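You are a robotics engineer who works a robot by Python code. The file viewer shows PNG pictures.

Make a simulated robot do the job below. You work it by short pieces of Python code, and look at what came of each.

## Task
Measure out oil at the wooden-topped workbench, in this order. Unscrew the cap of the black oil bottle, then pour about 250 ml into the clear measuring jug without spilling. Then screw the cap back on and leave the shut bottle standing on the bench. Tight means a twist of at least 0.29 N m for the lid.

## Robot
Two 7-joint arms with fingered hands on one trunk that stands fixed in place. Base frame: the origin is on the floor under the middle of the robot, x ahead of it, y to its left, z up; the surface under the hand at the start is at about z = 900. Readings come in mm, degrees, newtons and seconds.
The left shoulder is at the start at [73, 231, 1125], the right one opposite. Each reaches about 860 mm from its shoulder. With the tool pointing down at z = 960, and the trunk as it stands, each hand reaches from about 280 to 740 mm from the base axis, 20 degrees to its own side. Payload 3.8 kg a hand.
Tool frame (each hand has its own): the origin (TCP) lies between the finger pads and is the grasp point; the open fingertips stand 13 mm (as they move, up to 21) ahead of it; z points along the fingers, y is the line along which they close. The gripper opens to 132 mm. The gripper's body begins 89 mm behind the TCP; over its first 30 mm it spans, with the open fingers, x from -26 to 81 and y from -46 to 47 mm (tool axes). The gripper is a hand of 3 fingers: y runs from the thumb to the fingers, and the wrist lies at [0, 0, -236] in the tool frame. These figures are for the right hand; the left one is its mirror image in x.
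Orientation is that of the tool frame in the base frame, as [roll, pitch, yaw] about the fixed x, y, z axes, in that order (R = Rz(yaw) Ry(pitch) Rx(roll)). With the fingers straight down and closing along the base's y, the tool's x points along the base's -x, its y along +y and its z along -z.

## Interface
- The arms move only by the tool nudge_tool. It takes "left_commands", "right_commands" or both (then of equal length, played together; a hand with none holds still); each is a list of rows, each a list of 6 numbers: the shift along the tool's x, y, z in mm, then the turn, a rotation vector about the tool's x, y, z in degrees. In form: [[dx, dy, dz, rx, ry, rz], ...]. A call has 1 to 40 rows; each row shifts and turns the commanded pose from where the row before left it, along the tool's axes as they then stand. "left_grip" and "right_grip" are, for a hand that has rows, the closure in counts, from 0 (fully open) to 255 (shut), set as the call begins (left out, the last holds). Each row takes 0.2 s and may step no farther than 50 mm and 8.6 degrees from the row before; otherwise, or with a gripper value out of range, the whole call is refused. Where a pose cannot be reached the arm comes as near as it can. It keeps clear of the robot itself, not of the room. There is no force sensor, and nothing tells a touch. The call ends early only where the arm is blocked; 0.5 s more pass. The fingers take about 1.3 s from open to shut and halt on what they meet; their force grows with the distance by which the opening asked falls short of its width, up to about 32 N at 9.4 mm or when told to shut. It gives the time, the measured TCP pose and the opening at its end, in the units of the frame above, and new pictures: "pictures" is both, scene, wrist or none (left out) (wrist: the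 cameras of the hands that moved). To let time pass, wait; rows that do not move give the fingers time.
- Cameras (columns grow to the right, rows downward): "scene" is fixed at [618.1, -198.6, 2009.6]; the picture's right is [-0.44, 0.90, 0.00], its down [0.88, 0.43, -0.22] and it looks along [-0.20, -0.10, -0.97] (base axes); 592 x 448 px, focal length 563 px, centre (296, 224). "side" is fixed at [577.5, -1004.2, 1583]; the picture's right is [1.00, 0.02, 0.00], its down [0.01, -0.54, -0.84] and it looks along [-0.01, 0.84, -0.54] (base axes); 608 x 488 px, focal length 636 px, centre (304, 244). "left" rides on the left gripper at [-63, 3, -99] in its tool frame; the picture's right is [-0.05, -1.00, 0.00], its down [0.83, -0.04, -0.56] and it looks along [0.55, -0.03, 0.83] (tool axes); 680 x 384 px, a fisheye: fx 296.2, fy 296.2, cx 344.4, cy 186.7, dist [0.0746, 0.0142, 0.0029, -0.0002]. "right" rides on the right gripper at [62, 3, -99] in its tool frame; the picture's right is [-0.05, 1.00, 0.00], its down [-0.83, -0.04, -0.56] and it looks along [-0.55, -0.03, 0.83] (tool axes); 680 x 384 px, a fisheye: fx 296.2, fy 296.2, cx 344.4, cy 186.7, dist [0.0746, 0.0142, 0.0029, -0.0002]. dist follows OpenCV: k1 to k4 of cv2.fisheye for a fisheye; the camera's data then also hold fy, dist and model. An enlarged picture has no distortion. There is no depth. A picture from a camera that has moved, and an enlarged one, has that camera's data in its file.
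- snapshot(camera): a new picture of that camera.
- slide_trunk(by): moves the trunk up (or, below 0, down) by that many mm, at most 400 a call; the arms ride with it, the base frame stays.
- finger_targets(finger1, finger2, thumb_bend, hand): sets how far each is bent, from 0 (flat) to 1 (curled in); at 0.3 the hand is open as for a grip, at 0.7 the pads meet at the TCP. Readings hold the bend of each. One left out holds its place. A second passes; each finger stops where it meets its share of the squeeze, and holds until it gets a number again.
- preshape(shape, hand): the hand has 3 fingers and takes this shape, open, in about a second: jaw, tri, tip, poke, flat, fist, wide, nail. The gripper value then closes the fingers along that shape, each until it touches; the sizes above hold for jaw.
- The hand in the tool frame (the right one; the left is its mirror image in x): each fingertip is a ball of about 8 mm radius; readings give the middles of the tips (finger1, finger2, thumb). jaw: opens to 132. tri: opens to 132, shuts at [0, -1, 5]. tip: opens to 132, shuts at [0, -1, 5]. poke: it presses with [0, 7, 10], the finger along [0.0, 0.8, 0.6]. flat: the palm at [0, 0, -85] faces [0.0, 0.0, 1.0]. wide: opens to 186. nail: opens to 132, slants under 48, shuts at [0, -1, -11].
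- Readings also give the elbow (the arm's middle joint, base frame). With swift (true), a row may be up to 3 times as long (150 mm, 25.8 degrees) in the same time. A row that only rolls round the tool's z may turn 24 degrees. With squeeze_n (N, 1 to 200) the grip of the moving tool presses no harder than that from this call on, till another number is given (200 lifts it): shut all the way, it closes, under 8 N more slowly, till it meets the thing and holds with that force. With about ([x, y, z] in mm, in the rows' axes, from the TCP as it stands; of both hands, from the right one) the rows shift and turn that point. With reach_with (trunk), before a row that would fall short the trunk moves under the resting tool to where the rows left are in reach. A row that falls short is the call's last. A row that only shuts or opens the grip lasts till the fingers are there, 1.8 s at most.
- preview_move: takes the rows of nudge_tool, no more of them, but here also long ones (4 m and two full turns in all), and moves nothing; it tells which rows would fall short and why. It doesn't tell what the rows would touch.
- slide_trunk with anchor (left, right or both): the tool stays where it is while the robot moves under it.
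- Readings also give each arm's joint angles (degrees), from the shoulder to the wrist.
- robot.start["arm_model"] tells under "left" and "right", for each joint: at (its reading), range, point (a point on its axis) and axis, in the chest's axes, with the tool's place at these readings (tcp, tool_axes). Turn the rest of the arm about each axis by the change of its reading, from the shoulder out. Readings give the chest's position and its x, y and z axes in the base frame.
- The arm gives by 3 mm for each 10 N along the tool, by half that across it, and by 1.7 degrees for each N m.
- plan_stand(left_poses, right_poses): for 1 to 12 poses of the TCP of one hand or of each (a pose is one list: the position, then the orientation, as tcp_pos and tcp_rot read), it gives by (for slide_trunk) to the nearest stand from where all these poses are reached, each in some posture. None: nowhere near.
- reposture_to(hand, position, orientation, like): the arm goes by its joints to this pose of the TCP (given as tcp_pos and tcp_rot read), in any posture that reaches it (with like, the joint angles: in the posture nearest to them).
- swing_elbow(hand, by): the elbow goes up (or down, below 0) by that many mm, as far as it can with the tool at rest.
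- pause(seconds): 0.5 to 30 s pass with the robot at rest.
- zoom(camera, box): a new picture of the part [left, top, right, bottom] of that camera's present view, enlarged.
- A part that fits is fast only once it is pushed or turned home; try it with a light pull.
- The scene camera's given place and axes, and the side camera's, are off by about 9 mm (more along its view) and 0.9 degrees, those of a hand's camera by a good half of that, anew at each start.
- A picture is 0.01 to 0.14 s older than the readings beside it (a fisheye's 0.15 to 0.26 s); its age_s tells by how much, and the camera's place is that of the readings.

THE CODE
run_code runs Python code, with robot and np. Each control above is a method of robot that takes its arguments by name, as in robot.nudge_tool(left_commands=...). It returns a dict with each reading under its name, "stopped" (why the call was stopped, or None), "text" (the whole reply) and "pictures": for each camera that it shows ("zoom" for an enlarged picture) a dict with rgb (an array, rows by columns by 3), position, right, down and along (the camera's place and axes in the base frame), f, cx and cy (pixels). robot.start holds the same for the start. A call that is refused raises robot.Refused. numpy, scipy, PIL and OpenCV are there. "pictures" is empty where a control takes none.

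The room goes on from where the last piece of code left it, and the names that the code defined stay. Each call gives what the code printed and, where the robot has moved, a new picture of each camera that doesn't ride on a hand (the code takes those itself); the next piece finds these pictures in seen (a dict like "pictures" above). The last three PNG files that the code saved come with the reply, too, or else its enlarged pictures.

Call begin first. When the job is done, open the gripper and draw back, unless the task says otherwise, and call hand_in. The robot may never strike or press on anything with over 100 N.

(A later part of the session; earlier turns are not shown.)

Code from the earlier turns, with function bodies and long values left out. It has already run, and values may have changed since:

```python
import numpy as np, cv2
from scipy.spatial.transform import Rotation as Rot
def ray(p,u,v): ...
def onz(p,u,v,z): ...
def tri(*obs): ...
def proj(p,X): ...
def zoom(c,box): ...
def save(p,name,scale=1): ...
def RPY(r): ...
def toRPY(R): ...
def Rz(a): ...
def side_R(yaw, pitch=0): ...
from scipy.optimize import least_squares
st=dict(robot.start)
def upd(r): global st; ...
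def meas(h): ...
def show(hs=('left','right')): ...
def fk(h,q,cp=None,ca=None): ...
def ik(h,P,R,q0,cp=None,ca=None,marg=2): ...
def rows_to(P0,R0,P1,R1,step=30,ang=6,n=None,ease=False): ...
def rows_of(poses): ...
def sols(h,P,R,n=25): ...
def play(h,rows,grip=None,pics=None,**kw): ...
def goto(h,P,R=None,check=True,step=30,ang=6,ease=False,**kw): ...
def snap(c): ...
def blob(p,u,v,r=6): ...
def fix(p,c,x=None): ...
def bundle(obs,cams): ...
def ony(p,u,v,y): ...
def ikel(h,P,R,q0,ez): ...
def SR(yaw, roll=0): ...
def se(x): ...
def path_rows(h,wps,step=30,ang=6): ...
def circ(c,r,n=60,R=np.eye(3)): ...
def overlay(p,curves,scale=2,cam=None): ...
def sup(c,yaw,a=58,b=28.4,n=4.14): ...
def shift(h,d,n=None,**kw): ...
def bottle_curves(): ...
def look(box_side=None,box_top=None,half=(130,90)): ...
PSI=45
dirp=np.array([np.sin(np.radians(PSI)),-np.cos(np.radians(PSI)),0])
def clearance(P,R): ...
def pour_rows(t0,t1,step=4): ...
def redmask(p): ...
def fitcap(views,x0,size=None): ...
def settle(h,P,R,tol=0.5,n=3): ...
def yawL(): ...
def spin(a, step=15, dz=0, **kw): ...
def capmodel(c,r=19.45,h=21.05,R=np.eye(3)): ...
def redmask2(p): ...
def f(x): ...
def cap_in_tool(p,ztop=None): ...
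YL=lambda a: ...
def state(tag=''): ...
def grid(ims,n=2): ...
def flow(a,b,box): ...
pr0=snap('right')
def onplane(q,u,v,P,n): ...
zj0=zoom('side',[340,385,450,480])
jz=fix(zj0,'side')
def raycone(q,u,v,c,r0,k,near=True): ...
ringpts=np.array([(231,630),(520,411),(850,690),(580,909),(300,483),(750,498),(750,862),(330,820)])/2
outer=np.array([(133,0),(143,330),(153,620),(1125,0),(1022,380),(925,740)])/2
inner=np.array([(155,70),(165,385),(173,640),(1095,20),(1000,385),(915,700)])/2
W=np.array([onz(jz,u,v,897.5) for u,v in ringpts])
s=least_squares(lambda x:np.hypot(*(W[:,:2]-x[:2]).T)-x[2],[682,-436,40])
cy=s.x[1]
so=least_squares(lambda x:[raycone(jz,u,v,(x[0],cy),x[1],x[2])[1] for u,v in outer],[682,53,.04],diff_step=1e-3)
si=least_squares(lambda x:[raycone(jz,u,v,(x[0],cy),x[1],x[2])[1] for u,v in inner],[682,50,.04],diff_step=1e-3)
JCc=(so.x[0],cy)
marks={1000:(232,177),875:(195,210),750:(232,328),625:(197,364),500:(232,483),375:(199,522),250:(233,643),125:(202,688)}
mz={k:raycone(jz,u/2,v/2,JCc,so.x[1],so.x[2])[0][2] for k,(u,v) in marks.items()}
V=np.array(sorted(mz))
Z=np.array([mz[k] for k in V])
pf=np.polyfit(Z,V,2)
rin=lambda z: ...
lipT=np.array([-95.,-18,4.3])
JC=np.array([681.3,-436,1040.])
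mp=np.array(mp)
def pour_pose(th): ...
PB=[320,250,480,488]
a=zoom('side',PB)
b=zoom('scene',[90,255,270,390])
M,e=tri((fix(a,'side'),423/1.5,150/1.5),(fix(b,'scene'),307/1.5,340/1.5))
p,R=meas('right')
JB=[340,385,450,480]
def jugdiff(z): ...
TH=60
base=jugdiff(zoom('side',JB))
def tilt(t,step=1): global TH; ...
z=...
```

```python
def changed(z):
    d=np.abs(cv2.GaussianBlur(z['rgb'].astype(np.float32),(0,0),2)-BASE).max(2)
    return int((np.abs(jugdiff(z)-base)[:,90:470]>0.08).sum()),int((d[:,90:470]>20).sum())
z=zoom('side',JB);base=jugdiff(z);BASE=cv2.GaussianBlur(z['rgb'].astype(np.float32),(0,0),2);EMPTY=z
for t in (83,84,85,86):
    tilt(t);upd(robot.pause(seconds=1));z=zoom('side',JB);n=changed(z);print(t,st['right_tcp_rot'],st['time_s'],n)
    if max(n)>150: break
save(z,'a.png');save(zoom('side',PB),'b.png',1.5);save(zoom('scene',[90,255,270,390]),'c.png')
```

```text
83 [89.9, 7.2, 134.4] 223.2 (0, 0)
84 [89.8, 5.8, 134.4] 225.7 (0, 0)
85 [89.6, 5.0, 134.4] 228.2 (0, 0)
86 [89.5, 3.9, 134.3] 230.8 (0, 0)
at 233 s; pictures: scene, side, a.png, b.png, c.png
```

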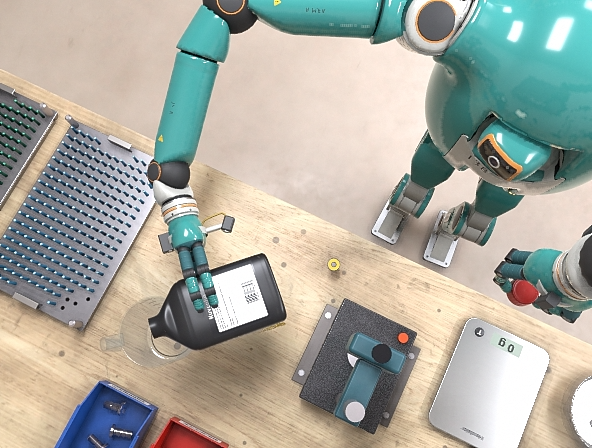

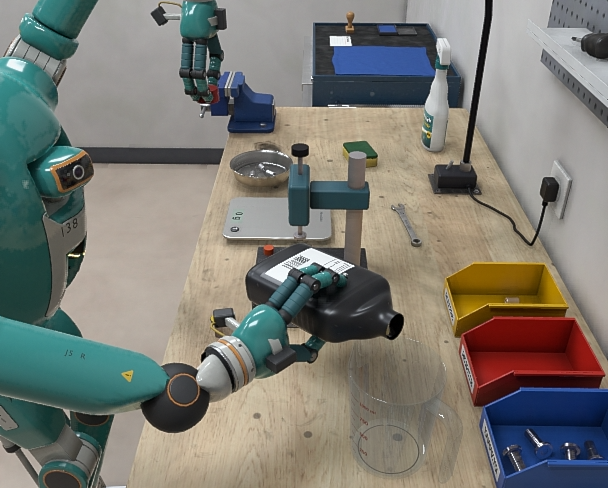

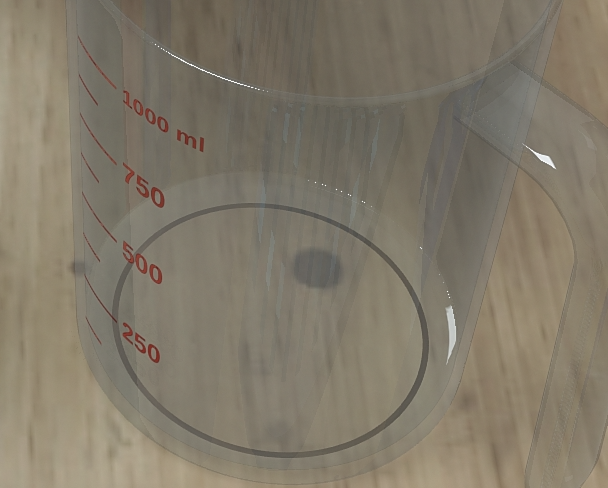

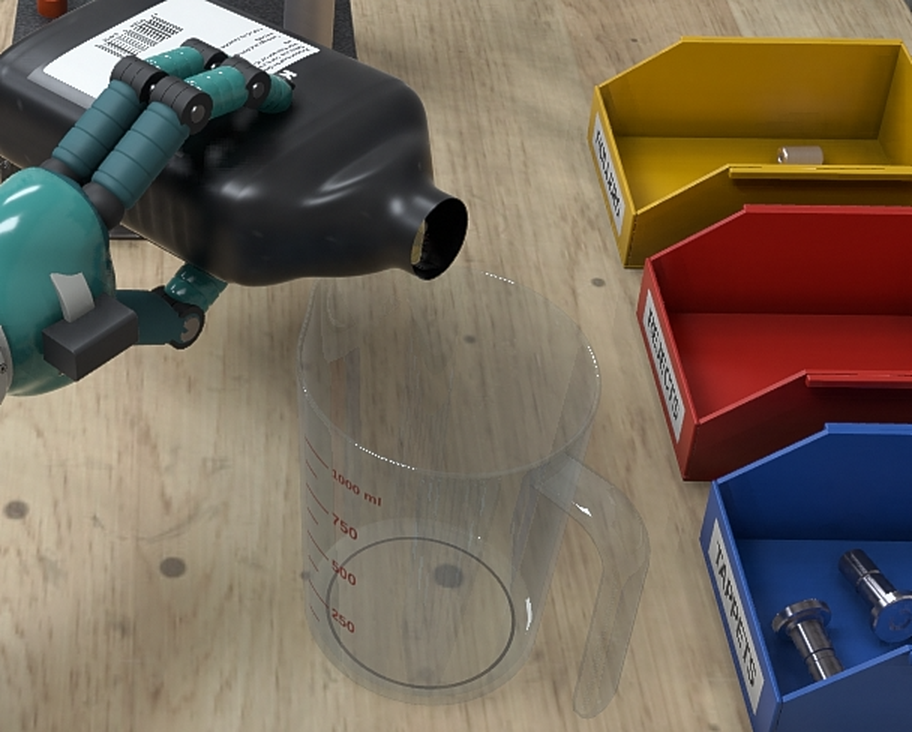

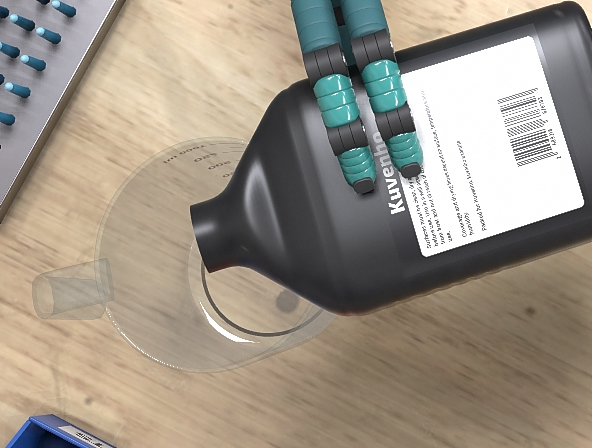

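```python
save(zoom('scene',[235,295,310,355]),'a.png');save(zoom('side',[365,300,420,350]),'b.png');save(zoom('side',[230,230,400,370]),'c.png')
```

```text
at 239 s; pictures: a.png, b.png, c.png
```

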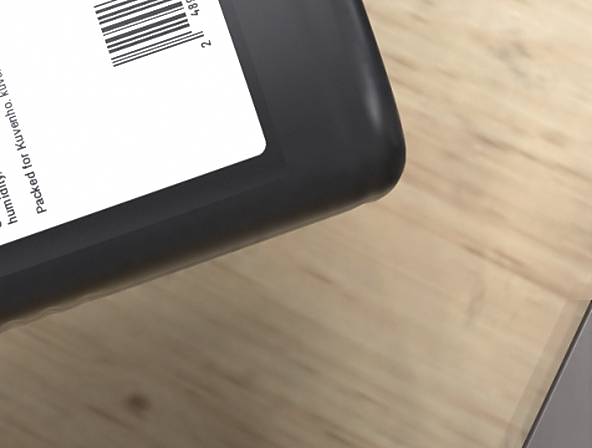

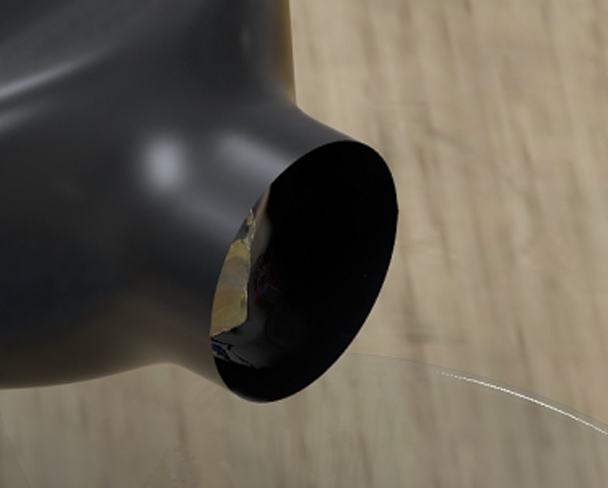

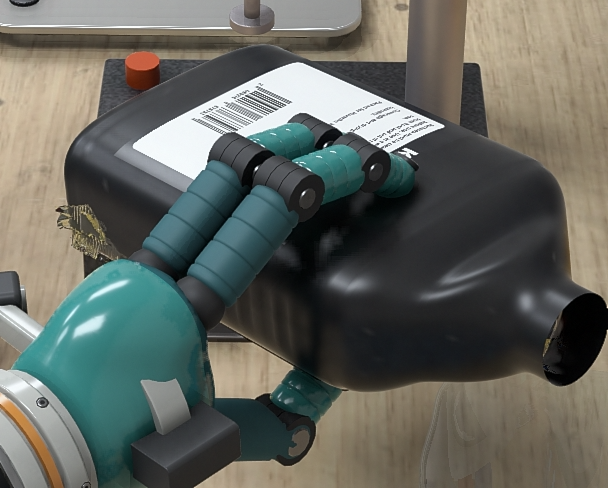

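```python
for t in (87,88,89,90):
    tilt(t);upd(robot.pause(seconds=1));z=zoom('side',JB);n=changed(z);print(t,st['right_tcp_rot'],st['time_s'],n)
    if max(n)>150: break
save(z,'a.png');save(zoom('side',PB),'b.png',1.5);save(zoom('scene',[90,255,300,400]),'c.png')
```

```text
87 [89.8, 3.2, 134.4] 244.6 (0, 0)
88 [89.9, 1.8, 134.5] 247.2 (1031, 354)
at 250 s; pictures: scene, side, a.png, b.png, c.png
```

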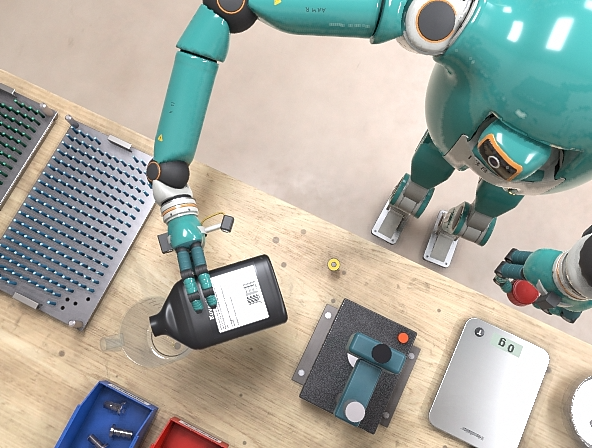

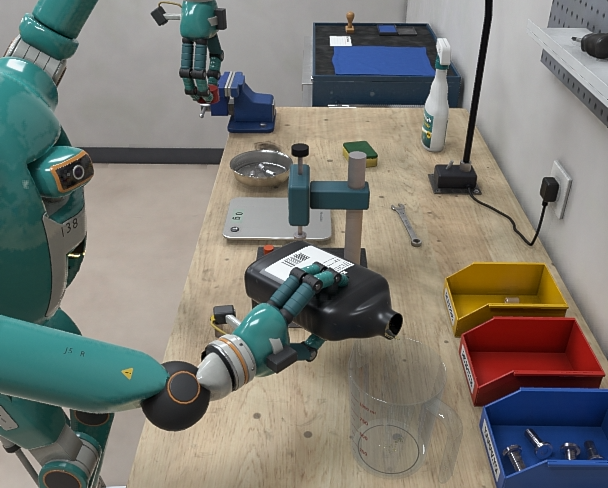

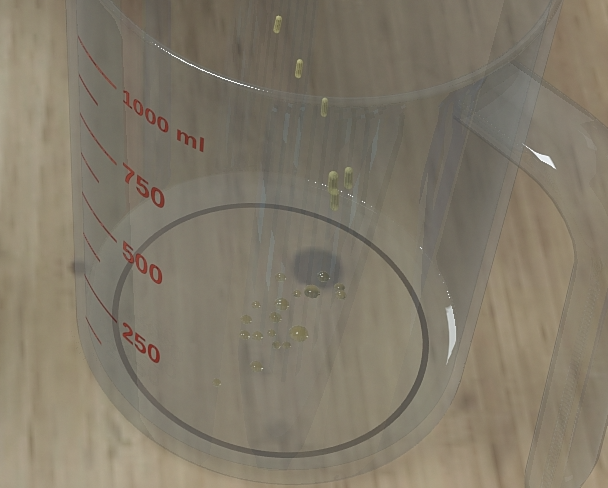

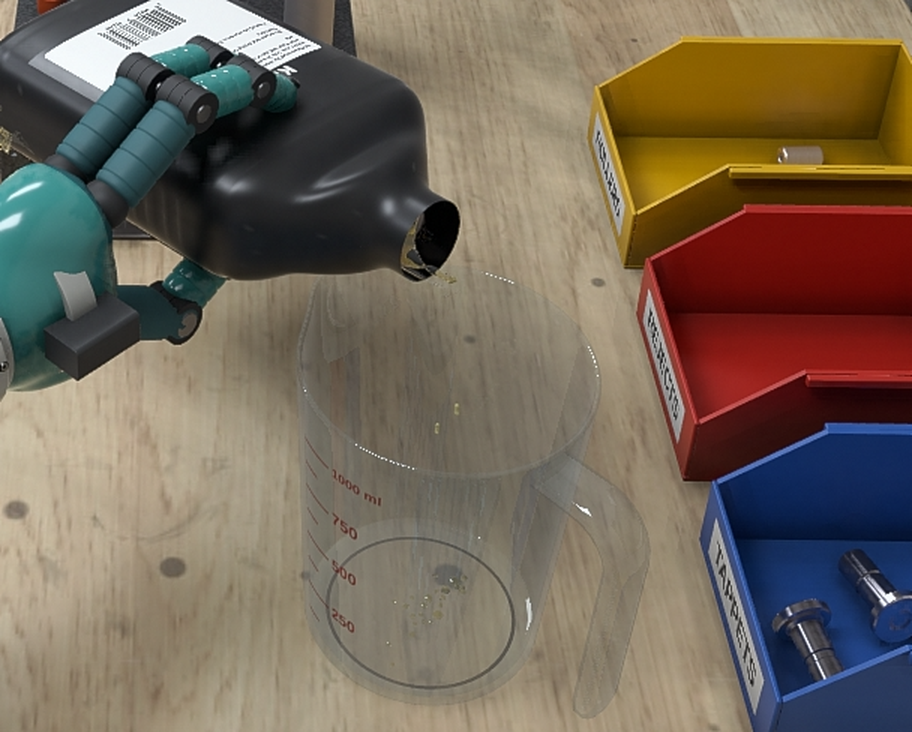

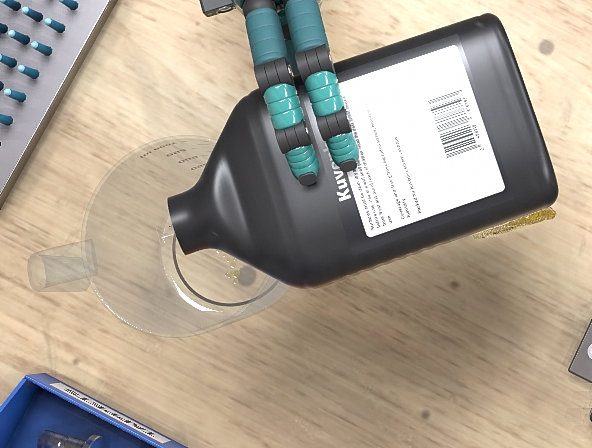

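```python
ims=[]
for t in (89,90,91):
    tilt(t);upd(robot.pause(seconds=1));z=zoom('side',JB);ims.append(z);print(t,st['right_tcp_rot'],st['time_s'])
a=zoom('side',PB);tilt(87,2);upd(robot.pause(seconds=1));z=zoom('side',JB);ims.append(z)
save(grid(ims),'a.png');save(a,'b.png',1.5);save(zoom('scene',[90,255,300,400]),'c.png')
```

```text
89 [89.6, 1.2, 134.5] 255.5
90 [89.6, -0.2, 134.5] 258.1
91 [89.8, -1.1, 134.4] 260.6
at 266 s; pictures: scene, side, a.png, b.png, c.png
```

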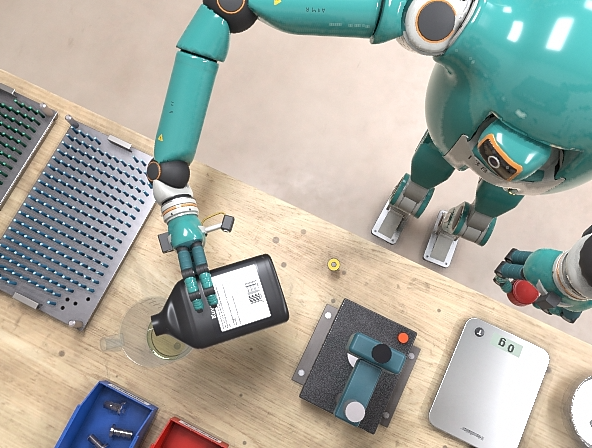

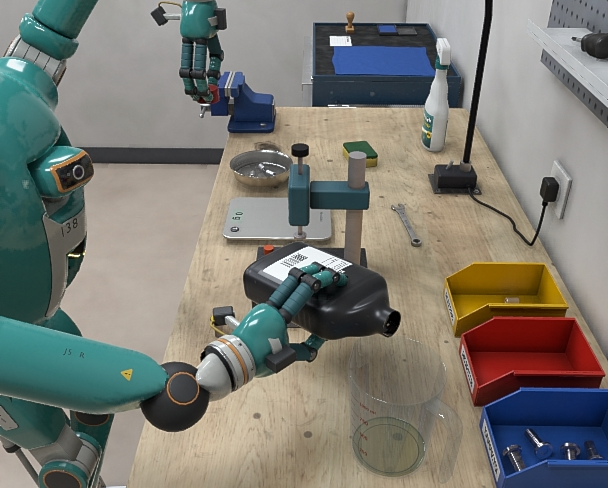

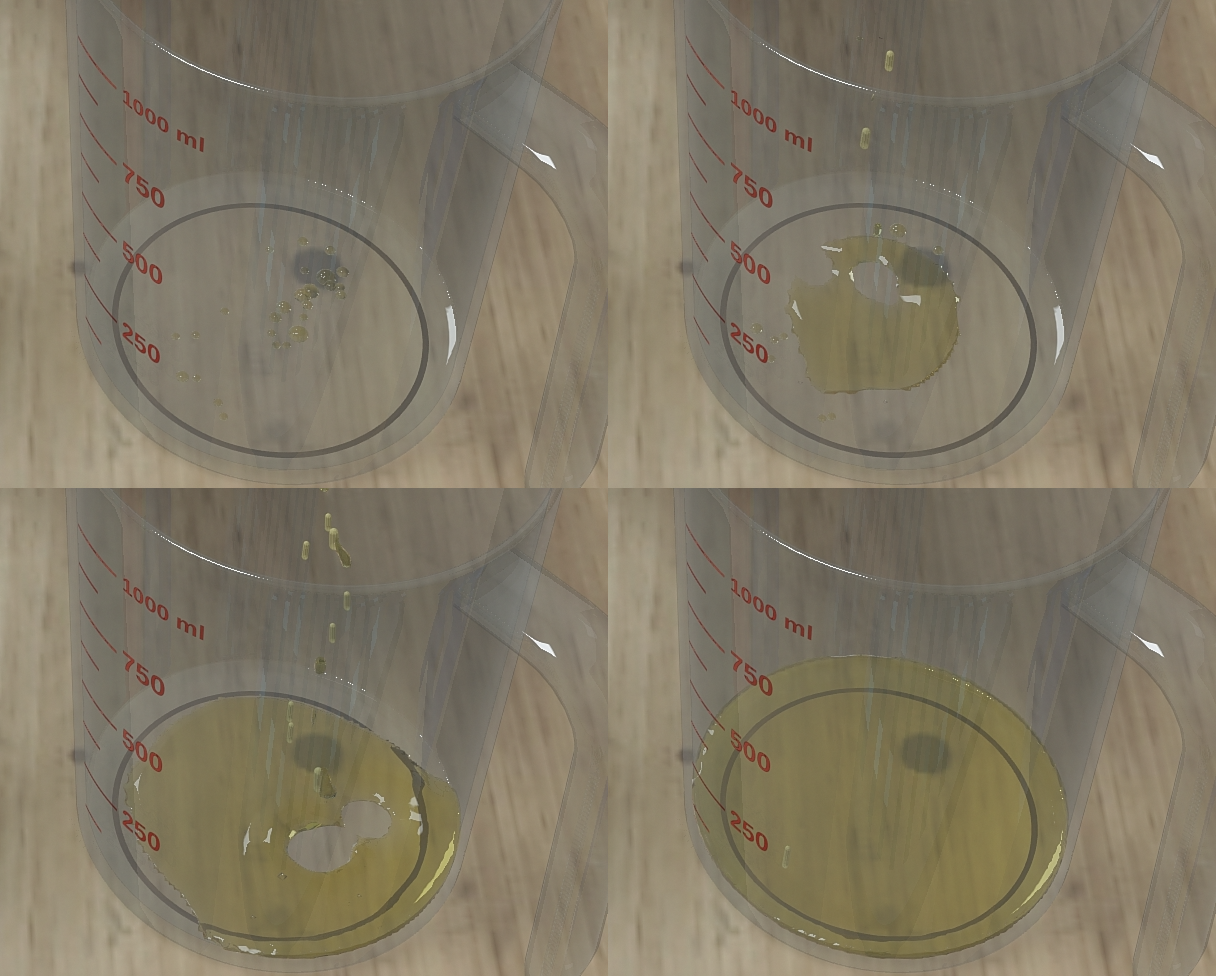

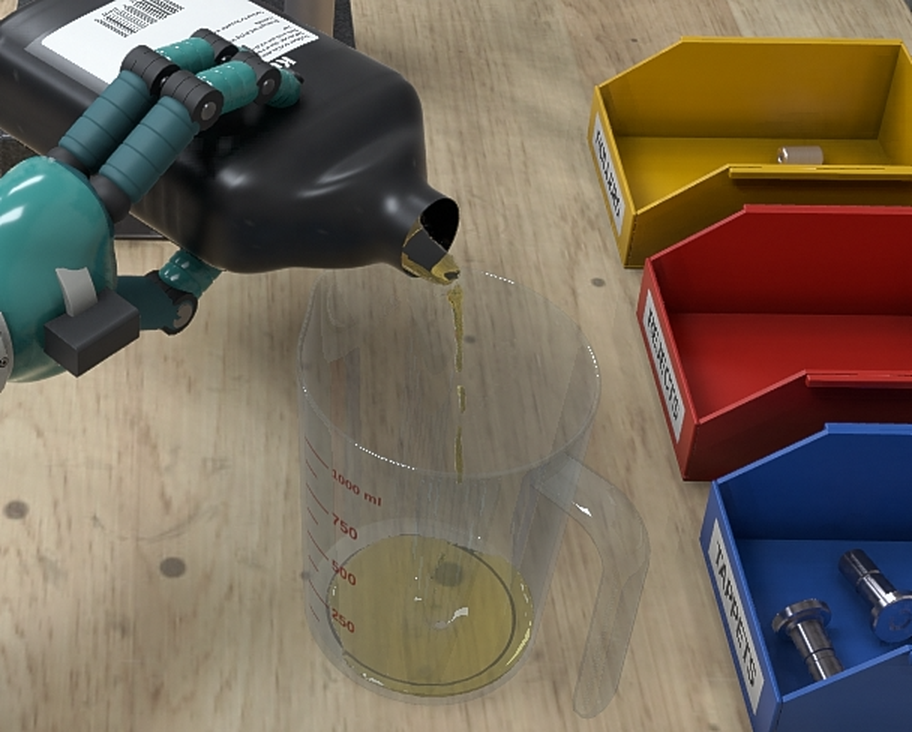

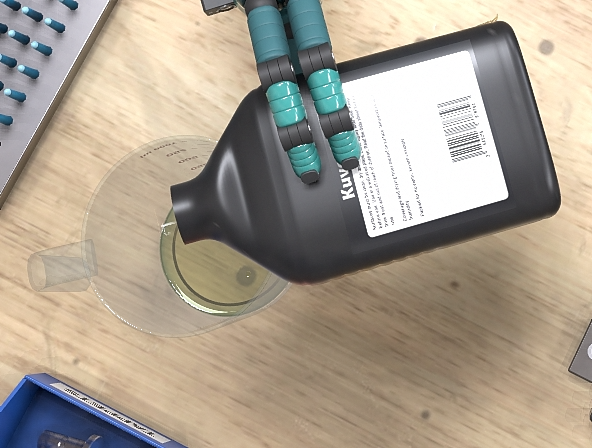

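```python
zs_=np.arange(898,960,0.25);cols=np.arange(140,400,6)
def faredge(z):
    uv=proj(jz,circ((*JCc,z),rin(z),400));i0,i1=uv[:,0].argmin(),uv[:,0].argmax();c=uv.mean(0)
    a=np.linspace(0,np.pi,200);X=np.stack([JCc[0]+rin(z)*np.cos(a),JCc[1]+rin(z)*np.sin(a),0*a+z],1);uv=proj(jz,X);o=np.argsort(uv[:,0])
    return np.interp(cols,uv[o,0],uv[o,1])
TAB=np.array([faredge(z) for z in zs_])
def level(z):
    d=cv2.GaussianBlur(z['rgb'].astype(np.float32),(0,0),1.0);r=d[...,0]+d[...,1];ch=(r/2-d[...,2])/(r/2+1)-base
    out=[]
    for j,u in enumerate(cols):
        col=ch[:,u];thr=0.5*np.median(col[270:400]);m=col>thr
        run=np.convolve(m,np.ones(25),'valid');k=np.where(run>=25)[0]
        if len(k): out.append(np.interp(-k[0],-TAB[:,j],zs_))
    zz=np.median(out);return round(float(np.polyval(pf,zz)),1),round(float(zz),2),round(float(np.percentile(out,75)-np.percentile(out,25)),2)
print(level(ims[-1]))
pr=snap('right');save(np.hstack([pr0['rgb'][:,150:530],pr['rgb'][:,150:530]]),'b.png',1.5);show(['right']);print(st['right_fingertips'])
```

```text
(24.4, 903.4, 0.38)
t 263.8 stopped None chest [-6.4, 0.8, 1173.8] [0.9841, 0.0, -0.1776]
right [606.0, -364.8, 1093.9] [89.5, 2.8, 134.5] gap 51.5 bend [0.55, 0.54, 0.54] 
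   q [71.4, 89.5, -83.5, 82.7, 40.8, 44.1, 49.9] elbow [160.4, -535.4, 1210.1]
[[11.8, 33.9, 5.7], [-11.9, 34.3, 4.6], [0.5, -34.2, 4.0]]
at 270 s; pictures: b.png
```

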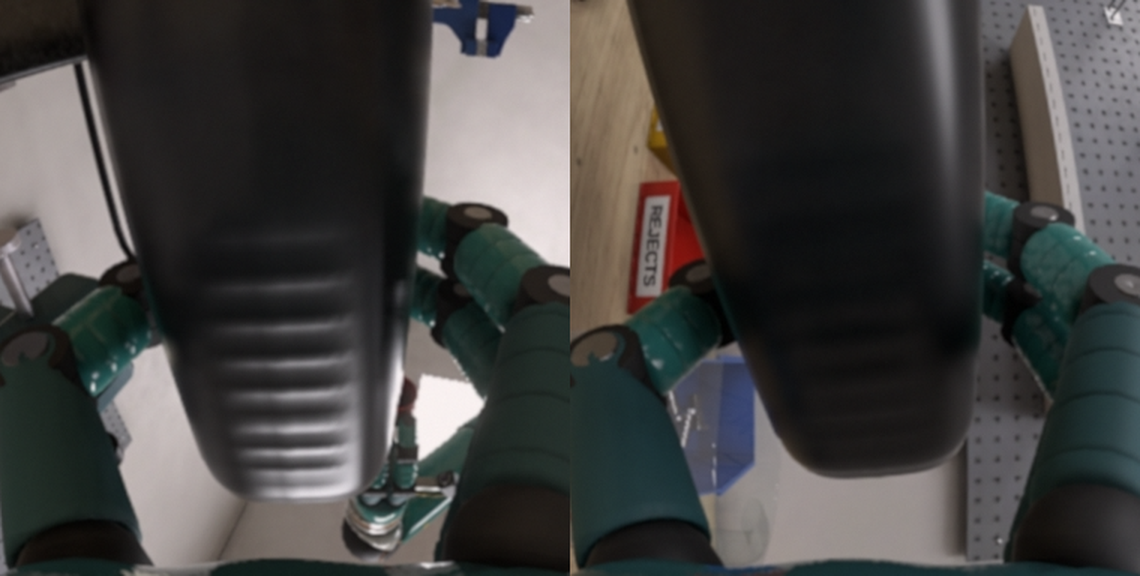

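```python
a=zoom('side',[230,215,420,368]);b=zoom('scene',[130,235,300,364]);pr2=snap('right')
p,R=meas('right')
def bcurves(p,R):
    B=R@np.array([[0,0,-1],[0,1,0],[1,0,0]]);c=p+R@[-95,-1,4.3]
    return [circ(c,16.9,40,B),c+sup((0,0,-70),0,58,27.5)@B.T,c+sup((0,0,-203),0,56,26)@B.T]+[circ(p+R@t,8,20,B[:,[0,2,1]]) for t in st['right_fingertips']]
save(overlay(a,bcurves(p,R),2,'side'),'a.png');save(overlay(b,bcurves(p,R),2,'scene'),'b.png');save(np.hstack([pr['rgb'][:,150:530],pr2['rgb'][:,150:530]]),'c.png',1.5)
```

```text
at 275 s; pictures: a.png, b.png, c.png
```

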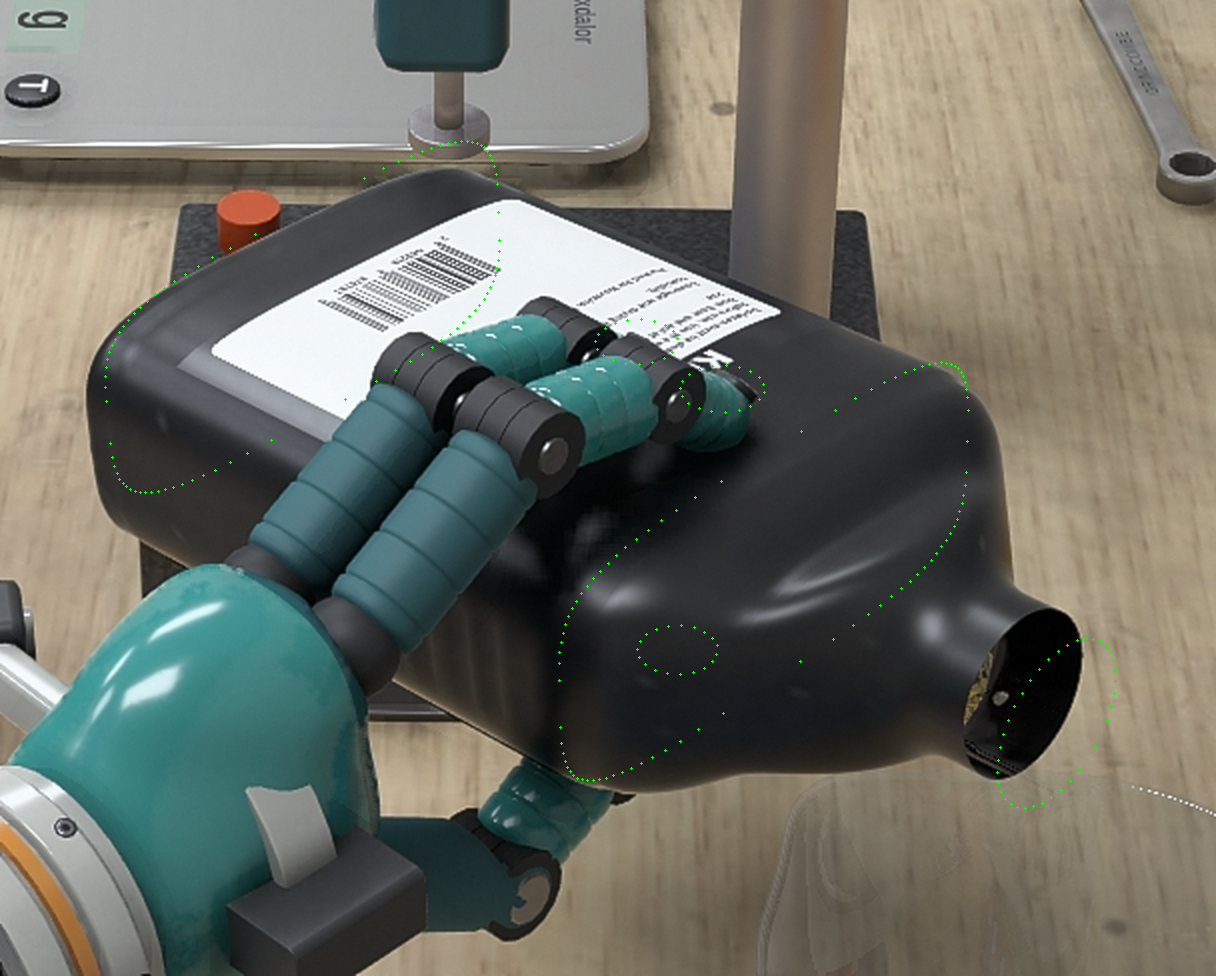

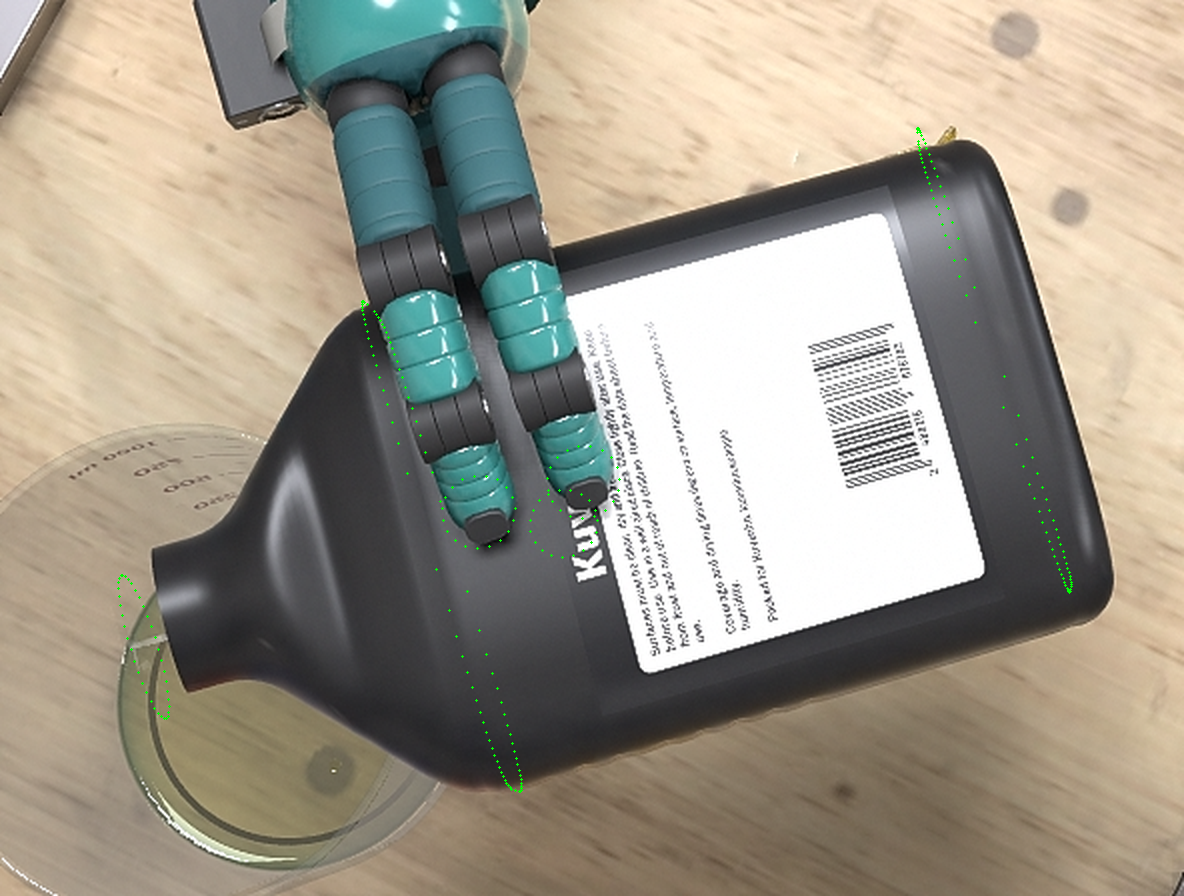

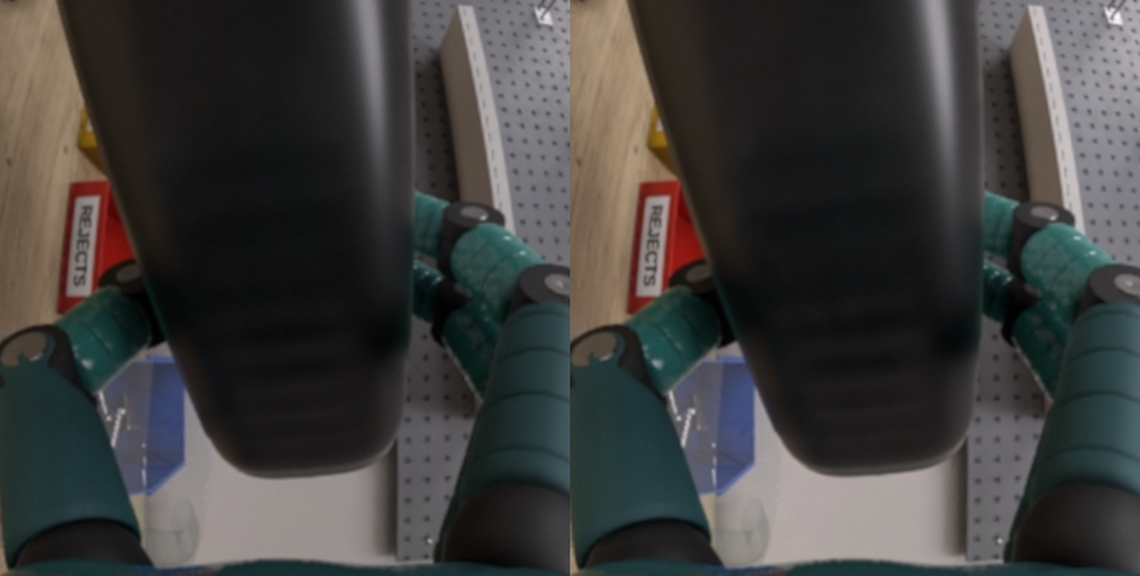

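```python
tilt(60,2.5);upd(robot.pause(seconds=0.5));tilt(0,3)
goto('right',(535,-300,1060),SR(45),step=10,ang=3,ease=True);upd(robot.pause(seconds=0.5))
a=zoom('side',[200,210,370,400]);b=zoom('scene',[195,235,315,335]);pr2=snap('right');p,R=meas('right');show(['right']);print(st['right_fingertips'])
save(overlay(a,bcurves(p,R),2,'side'),'a.png');save(overlay(b,bcurves(p,R),2,'scene'),'b.png');save(np.hstack([pr0['rgb'][:,150:530],pr2['rgb'][:,150:530]]),'c.png',1.5)
```

```text
right at [ 536.  -302.  1059.7] err [ 1.  -2.  -0.3] [-0.2 -0.3  0.1] q [48.5, 94.5, -63.1, 105.4, 51.5, 34.0, -57.3]
t 289.3 stopped None chest [-5.8, -0.8, 1173.3] [0.9833, 0.0, -0.1819]
right [536.5, -301.6, 1059.7] [-81.7, 89.6, -36.7] gap 51.5 bend [0.55, 0.54, 0.54] 
   q [48.6, 94.5, -63.1, 105.3, 51.4, 33.9, -57.3] elbow [118.0, -551.7, 1196.2]
[[11.8, 33.9, 5.7], [-12.5, 35.5, 5.4], [0.5, -34.2, 4.0]]
at 289 s; pictures: scene, side, a.png, b.png, c.png
```

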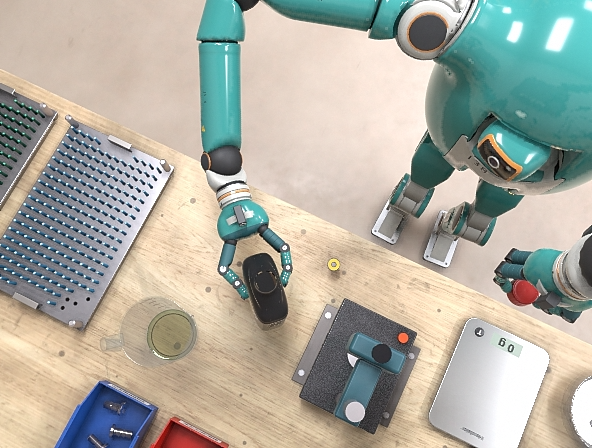

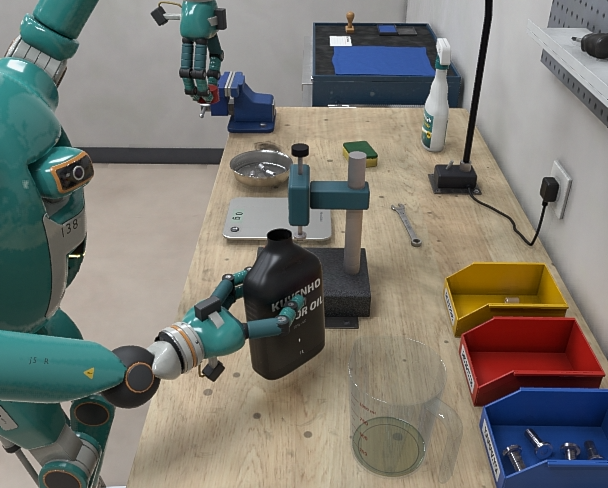

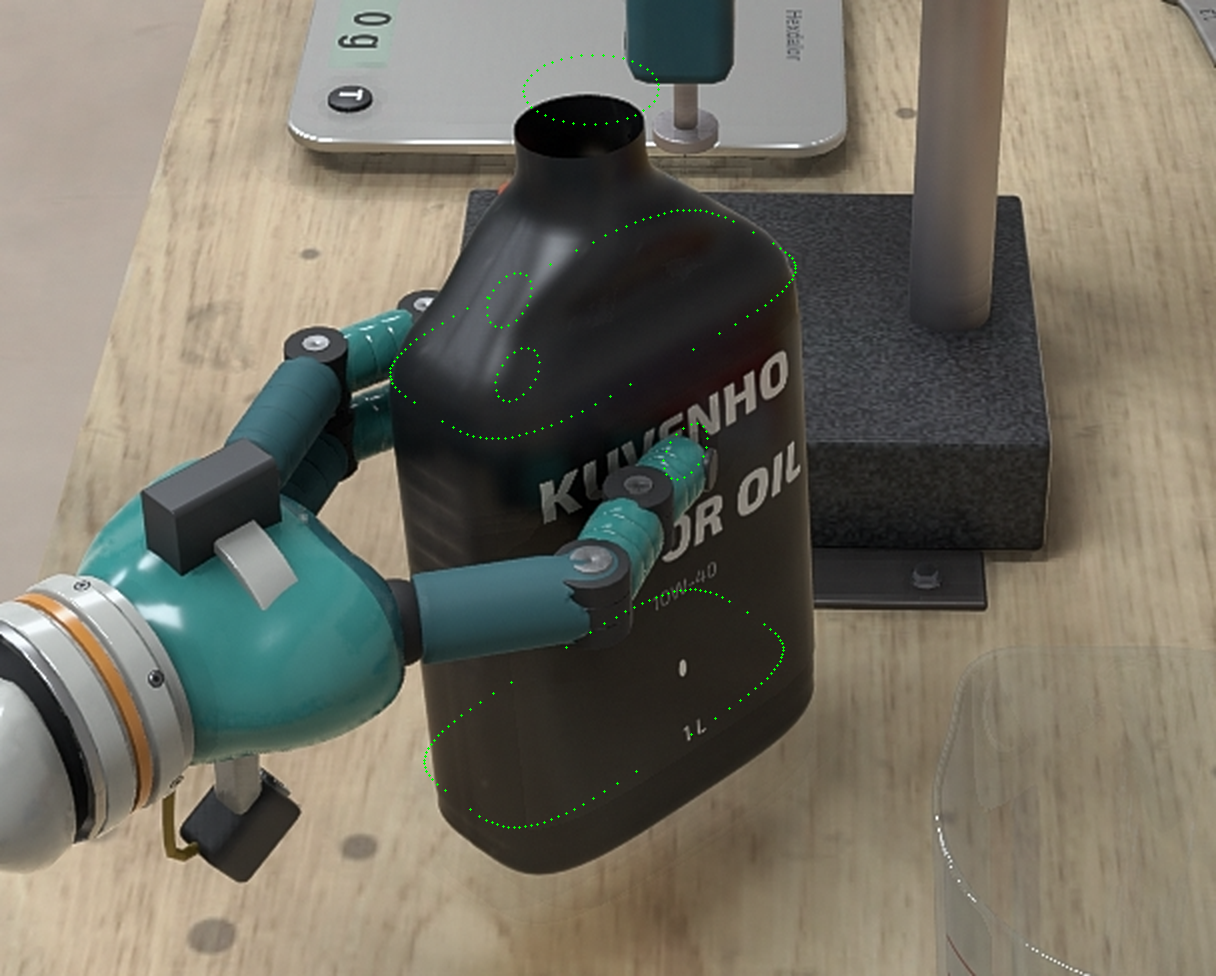

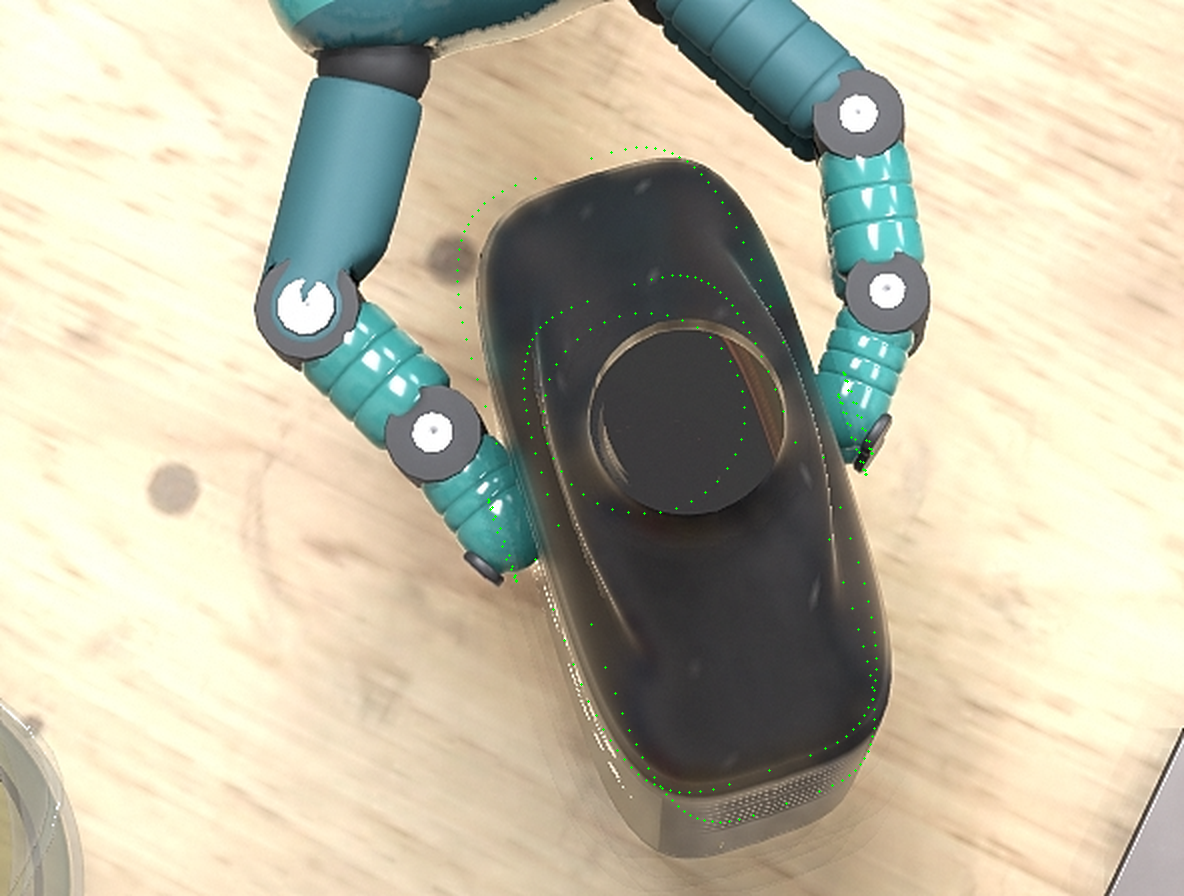

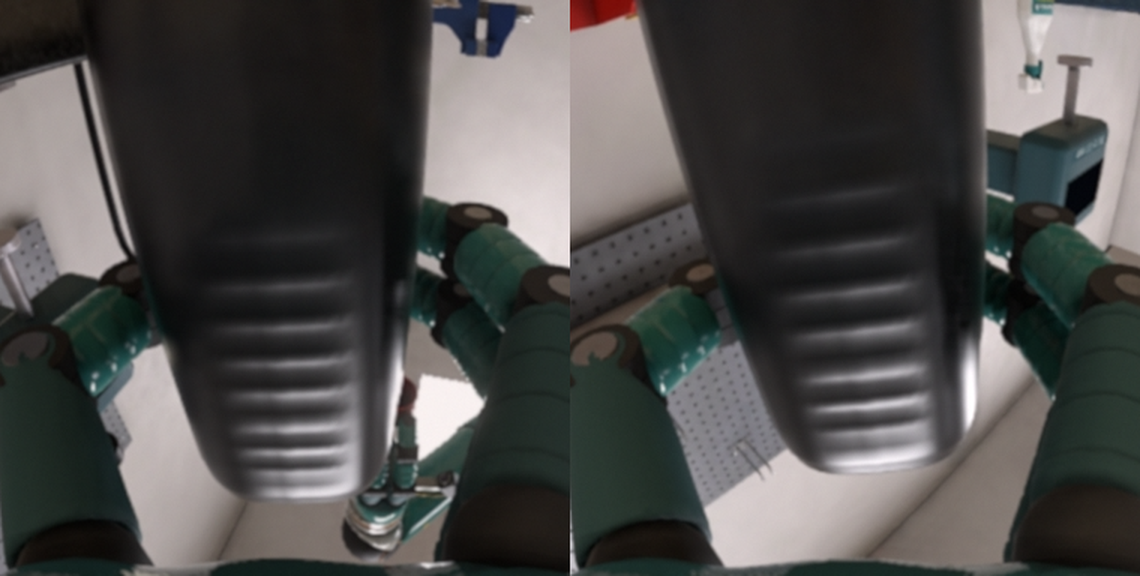

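```python
af,bf=fix(a,'side'),fix(b,'scene')
M,e=tri((af,579/2,127/2),(bf,688/2,417/2));print(M,e,'in tool',R.T@(M-p))
def bpts(M,B):
    return np.vstack([M+sup((0,0,-z),0,aa,bb)@B.T for z,aa,bb in [(62,56.5,27),(75,58,27.5),(195,58,27.5),(203,56.5,26),(207,52,22)]])
def silres(q,pts,uvs):
    h=cv2.convexHull(proj(q,pts).astype(np.float32));return [cv2.pointPolygonTest(h,(float(u),float(v)),True) for u,v in uvs]
uS=np.array([(398,450),(440,810),(480,850),(530,874),(650,828),(780,750),(812,700),(812,600),(800,330)])/2
uT=np.array([(477,290),(505,205),(580,174),(680,158),(750,220),(889,670),(850,790),(780,832),(675,857),(620,800)])/2
def f(x):
    B=Rot.from_rotvec(np.radians([x[0],x[1],0])).as_matrix()@Rz(x[2]);P=bpts(M,B)
    return np.r_[np.array(silres(af,P,uS))/1.9,np.array(silres(bf,P,uT))/2.7]
s=least_squares(f,[-2,-2,45],diff_step=1e-2,loss='soft_l1');print(s.x,s.fun)
B=Rot.from_rotvec(np.radians([s.x[0],s.x[1],0])).as_matrix()@Rz(s.x[2]);print('base centre',M-207*B[:,2])
save(overlay(a,[bpts(M,B)],2,'side'),'a.png');save(overlay(b,[bpts(M,B)],2,'scene'),'b.png')
```

```text
[ 535.94 -293.42 1140.24] [0.1, 0.1] in tool [-80.58   5.63   5.47]
[-3.11 -3.41 43.87] [ 0.4  -1.37 -0.36 -0.15 -1.32 -3.44 -0.73 -0.16 -0.68 -0.24 -2.05 -2.09
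 -1.7  -1.45 -1.31 -2.08 -0.69 -0.44  1.71]
base centre [ 548.25 -304.63  933.91]
at 289 s; pictures: a.png, b.png
```

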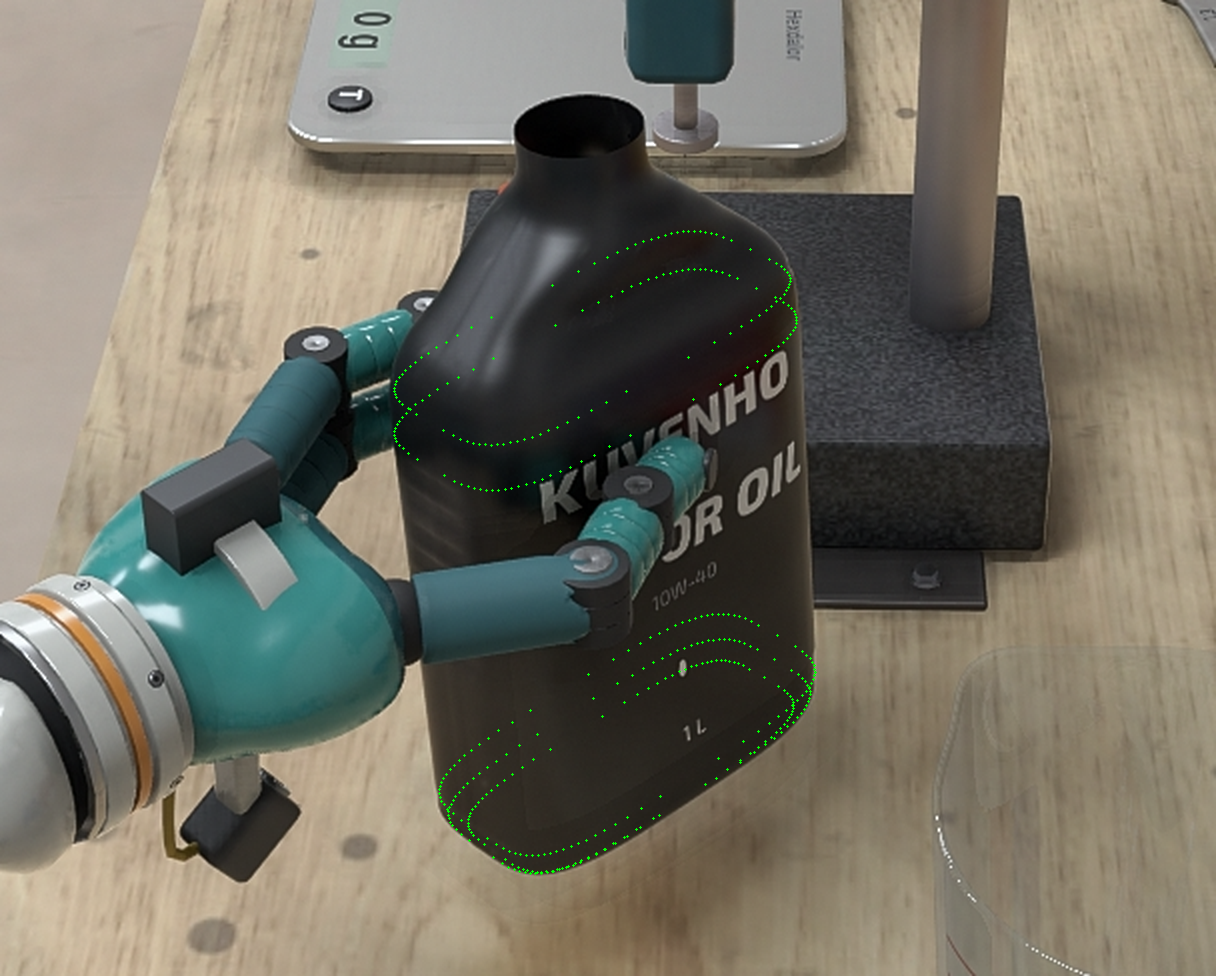

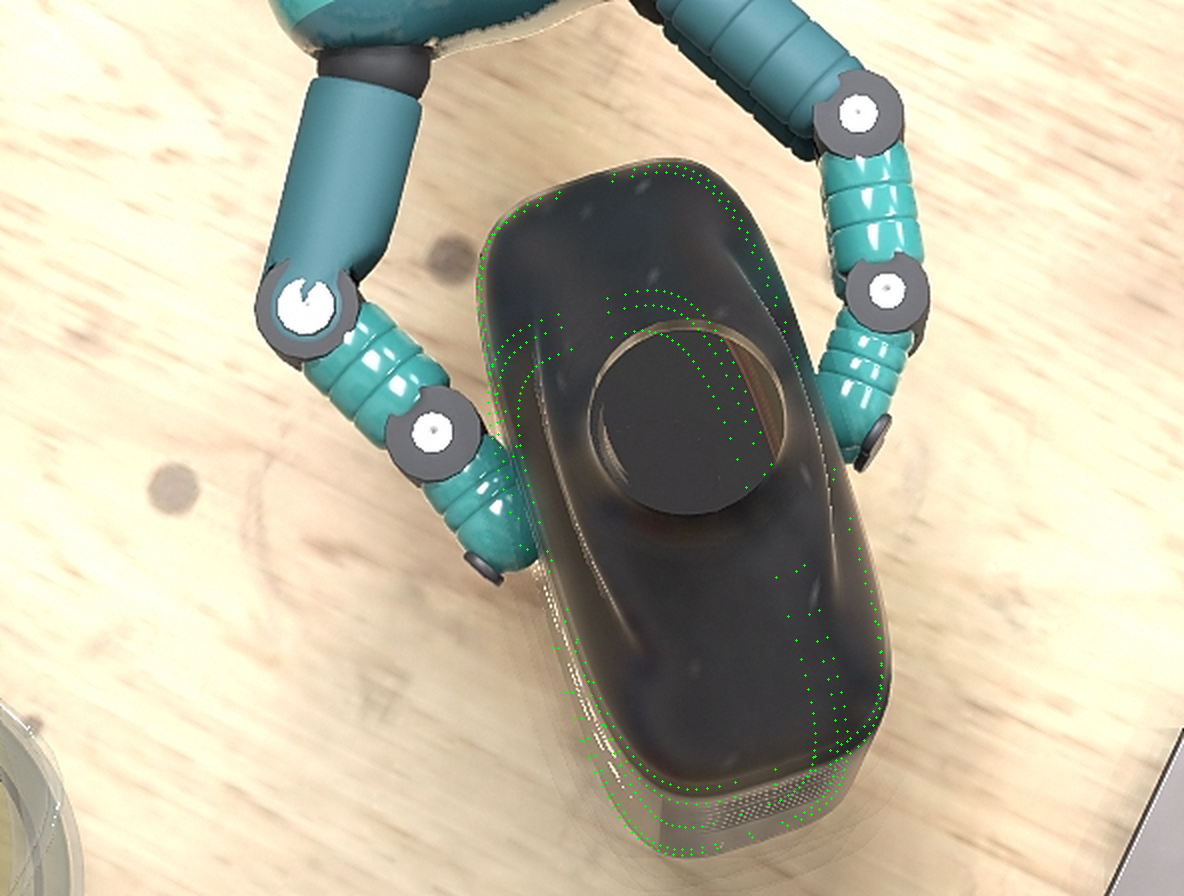

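```python
Rn=Rot.from_rotvec(-np.radians([s.x[0],s.x[1],0])).as_matrix()@R
goto('right',p-[0,0,25],Rn,step=5,ang=1)
shift('right',(0,0,-10.5),n=6);upd(robot.pause(seconds=0.5));show(['right'])
BS3=[235,235,335,400];BT3=[225,250,305,330]
a=zoom('side',BS3);b=zoom('scene',BT3)
play('right',[[0]*6],grip=135);upd(robot.pause(seconds=0.7));show(['right'])
a2=zoom('side',BS3);b2=zoom('scene',BT3)
save(grid([a,a2]),'a.png');save(grid([b,b2]),'b.png')
```

```text
right at [ 534.7 -301.5 1035.3] err [-1.8  0.1  0.6] [0.  0.1 0. ] q [47.3, 92.1, -64.1, 103.6, 51.3, 35.1, -54.9]
t 292.5 stopped None chest [-5.7, -0.8, 1173.3] [0.9833, 0.0, -0.1819]
right [534.8, -300.9, 1023.8] [92.5, 85.8, 137.6] gap 51.5 bend [0.55, 0.54, 0.54] 
   q [46.4, 90.8, -64.3, 102.6, 51.0, 35.6, -55.7] elbow [124.9, -548.3, 1174.6]
t 294.2 stopped None chest [-6.1, -0.6, 1173.3] [0.9834, 0.0, -0.1815]
right [535.7, -299.5, 1022.7] [91.5, 85.8, 136.4] gap 61.8 bend [0.52, 0.51, 0.51] 
   q [46.3, 90.7, -64.2, 102.6, 51.2, 35.6, -55.9] elbow [125.2, -550.8, 1175.0]
at 294 s; pictures: scene, side, a.png, b.png
```

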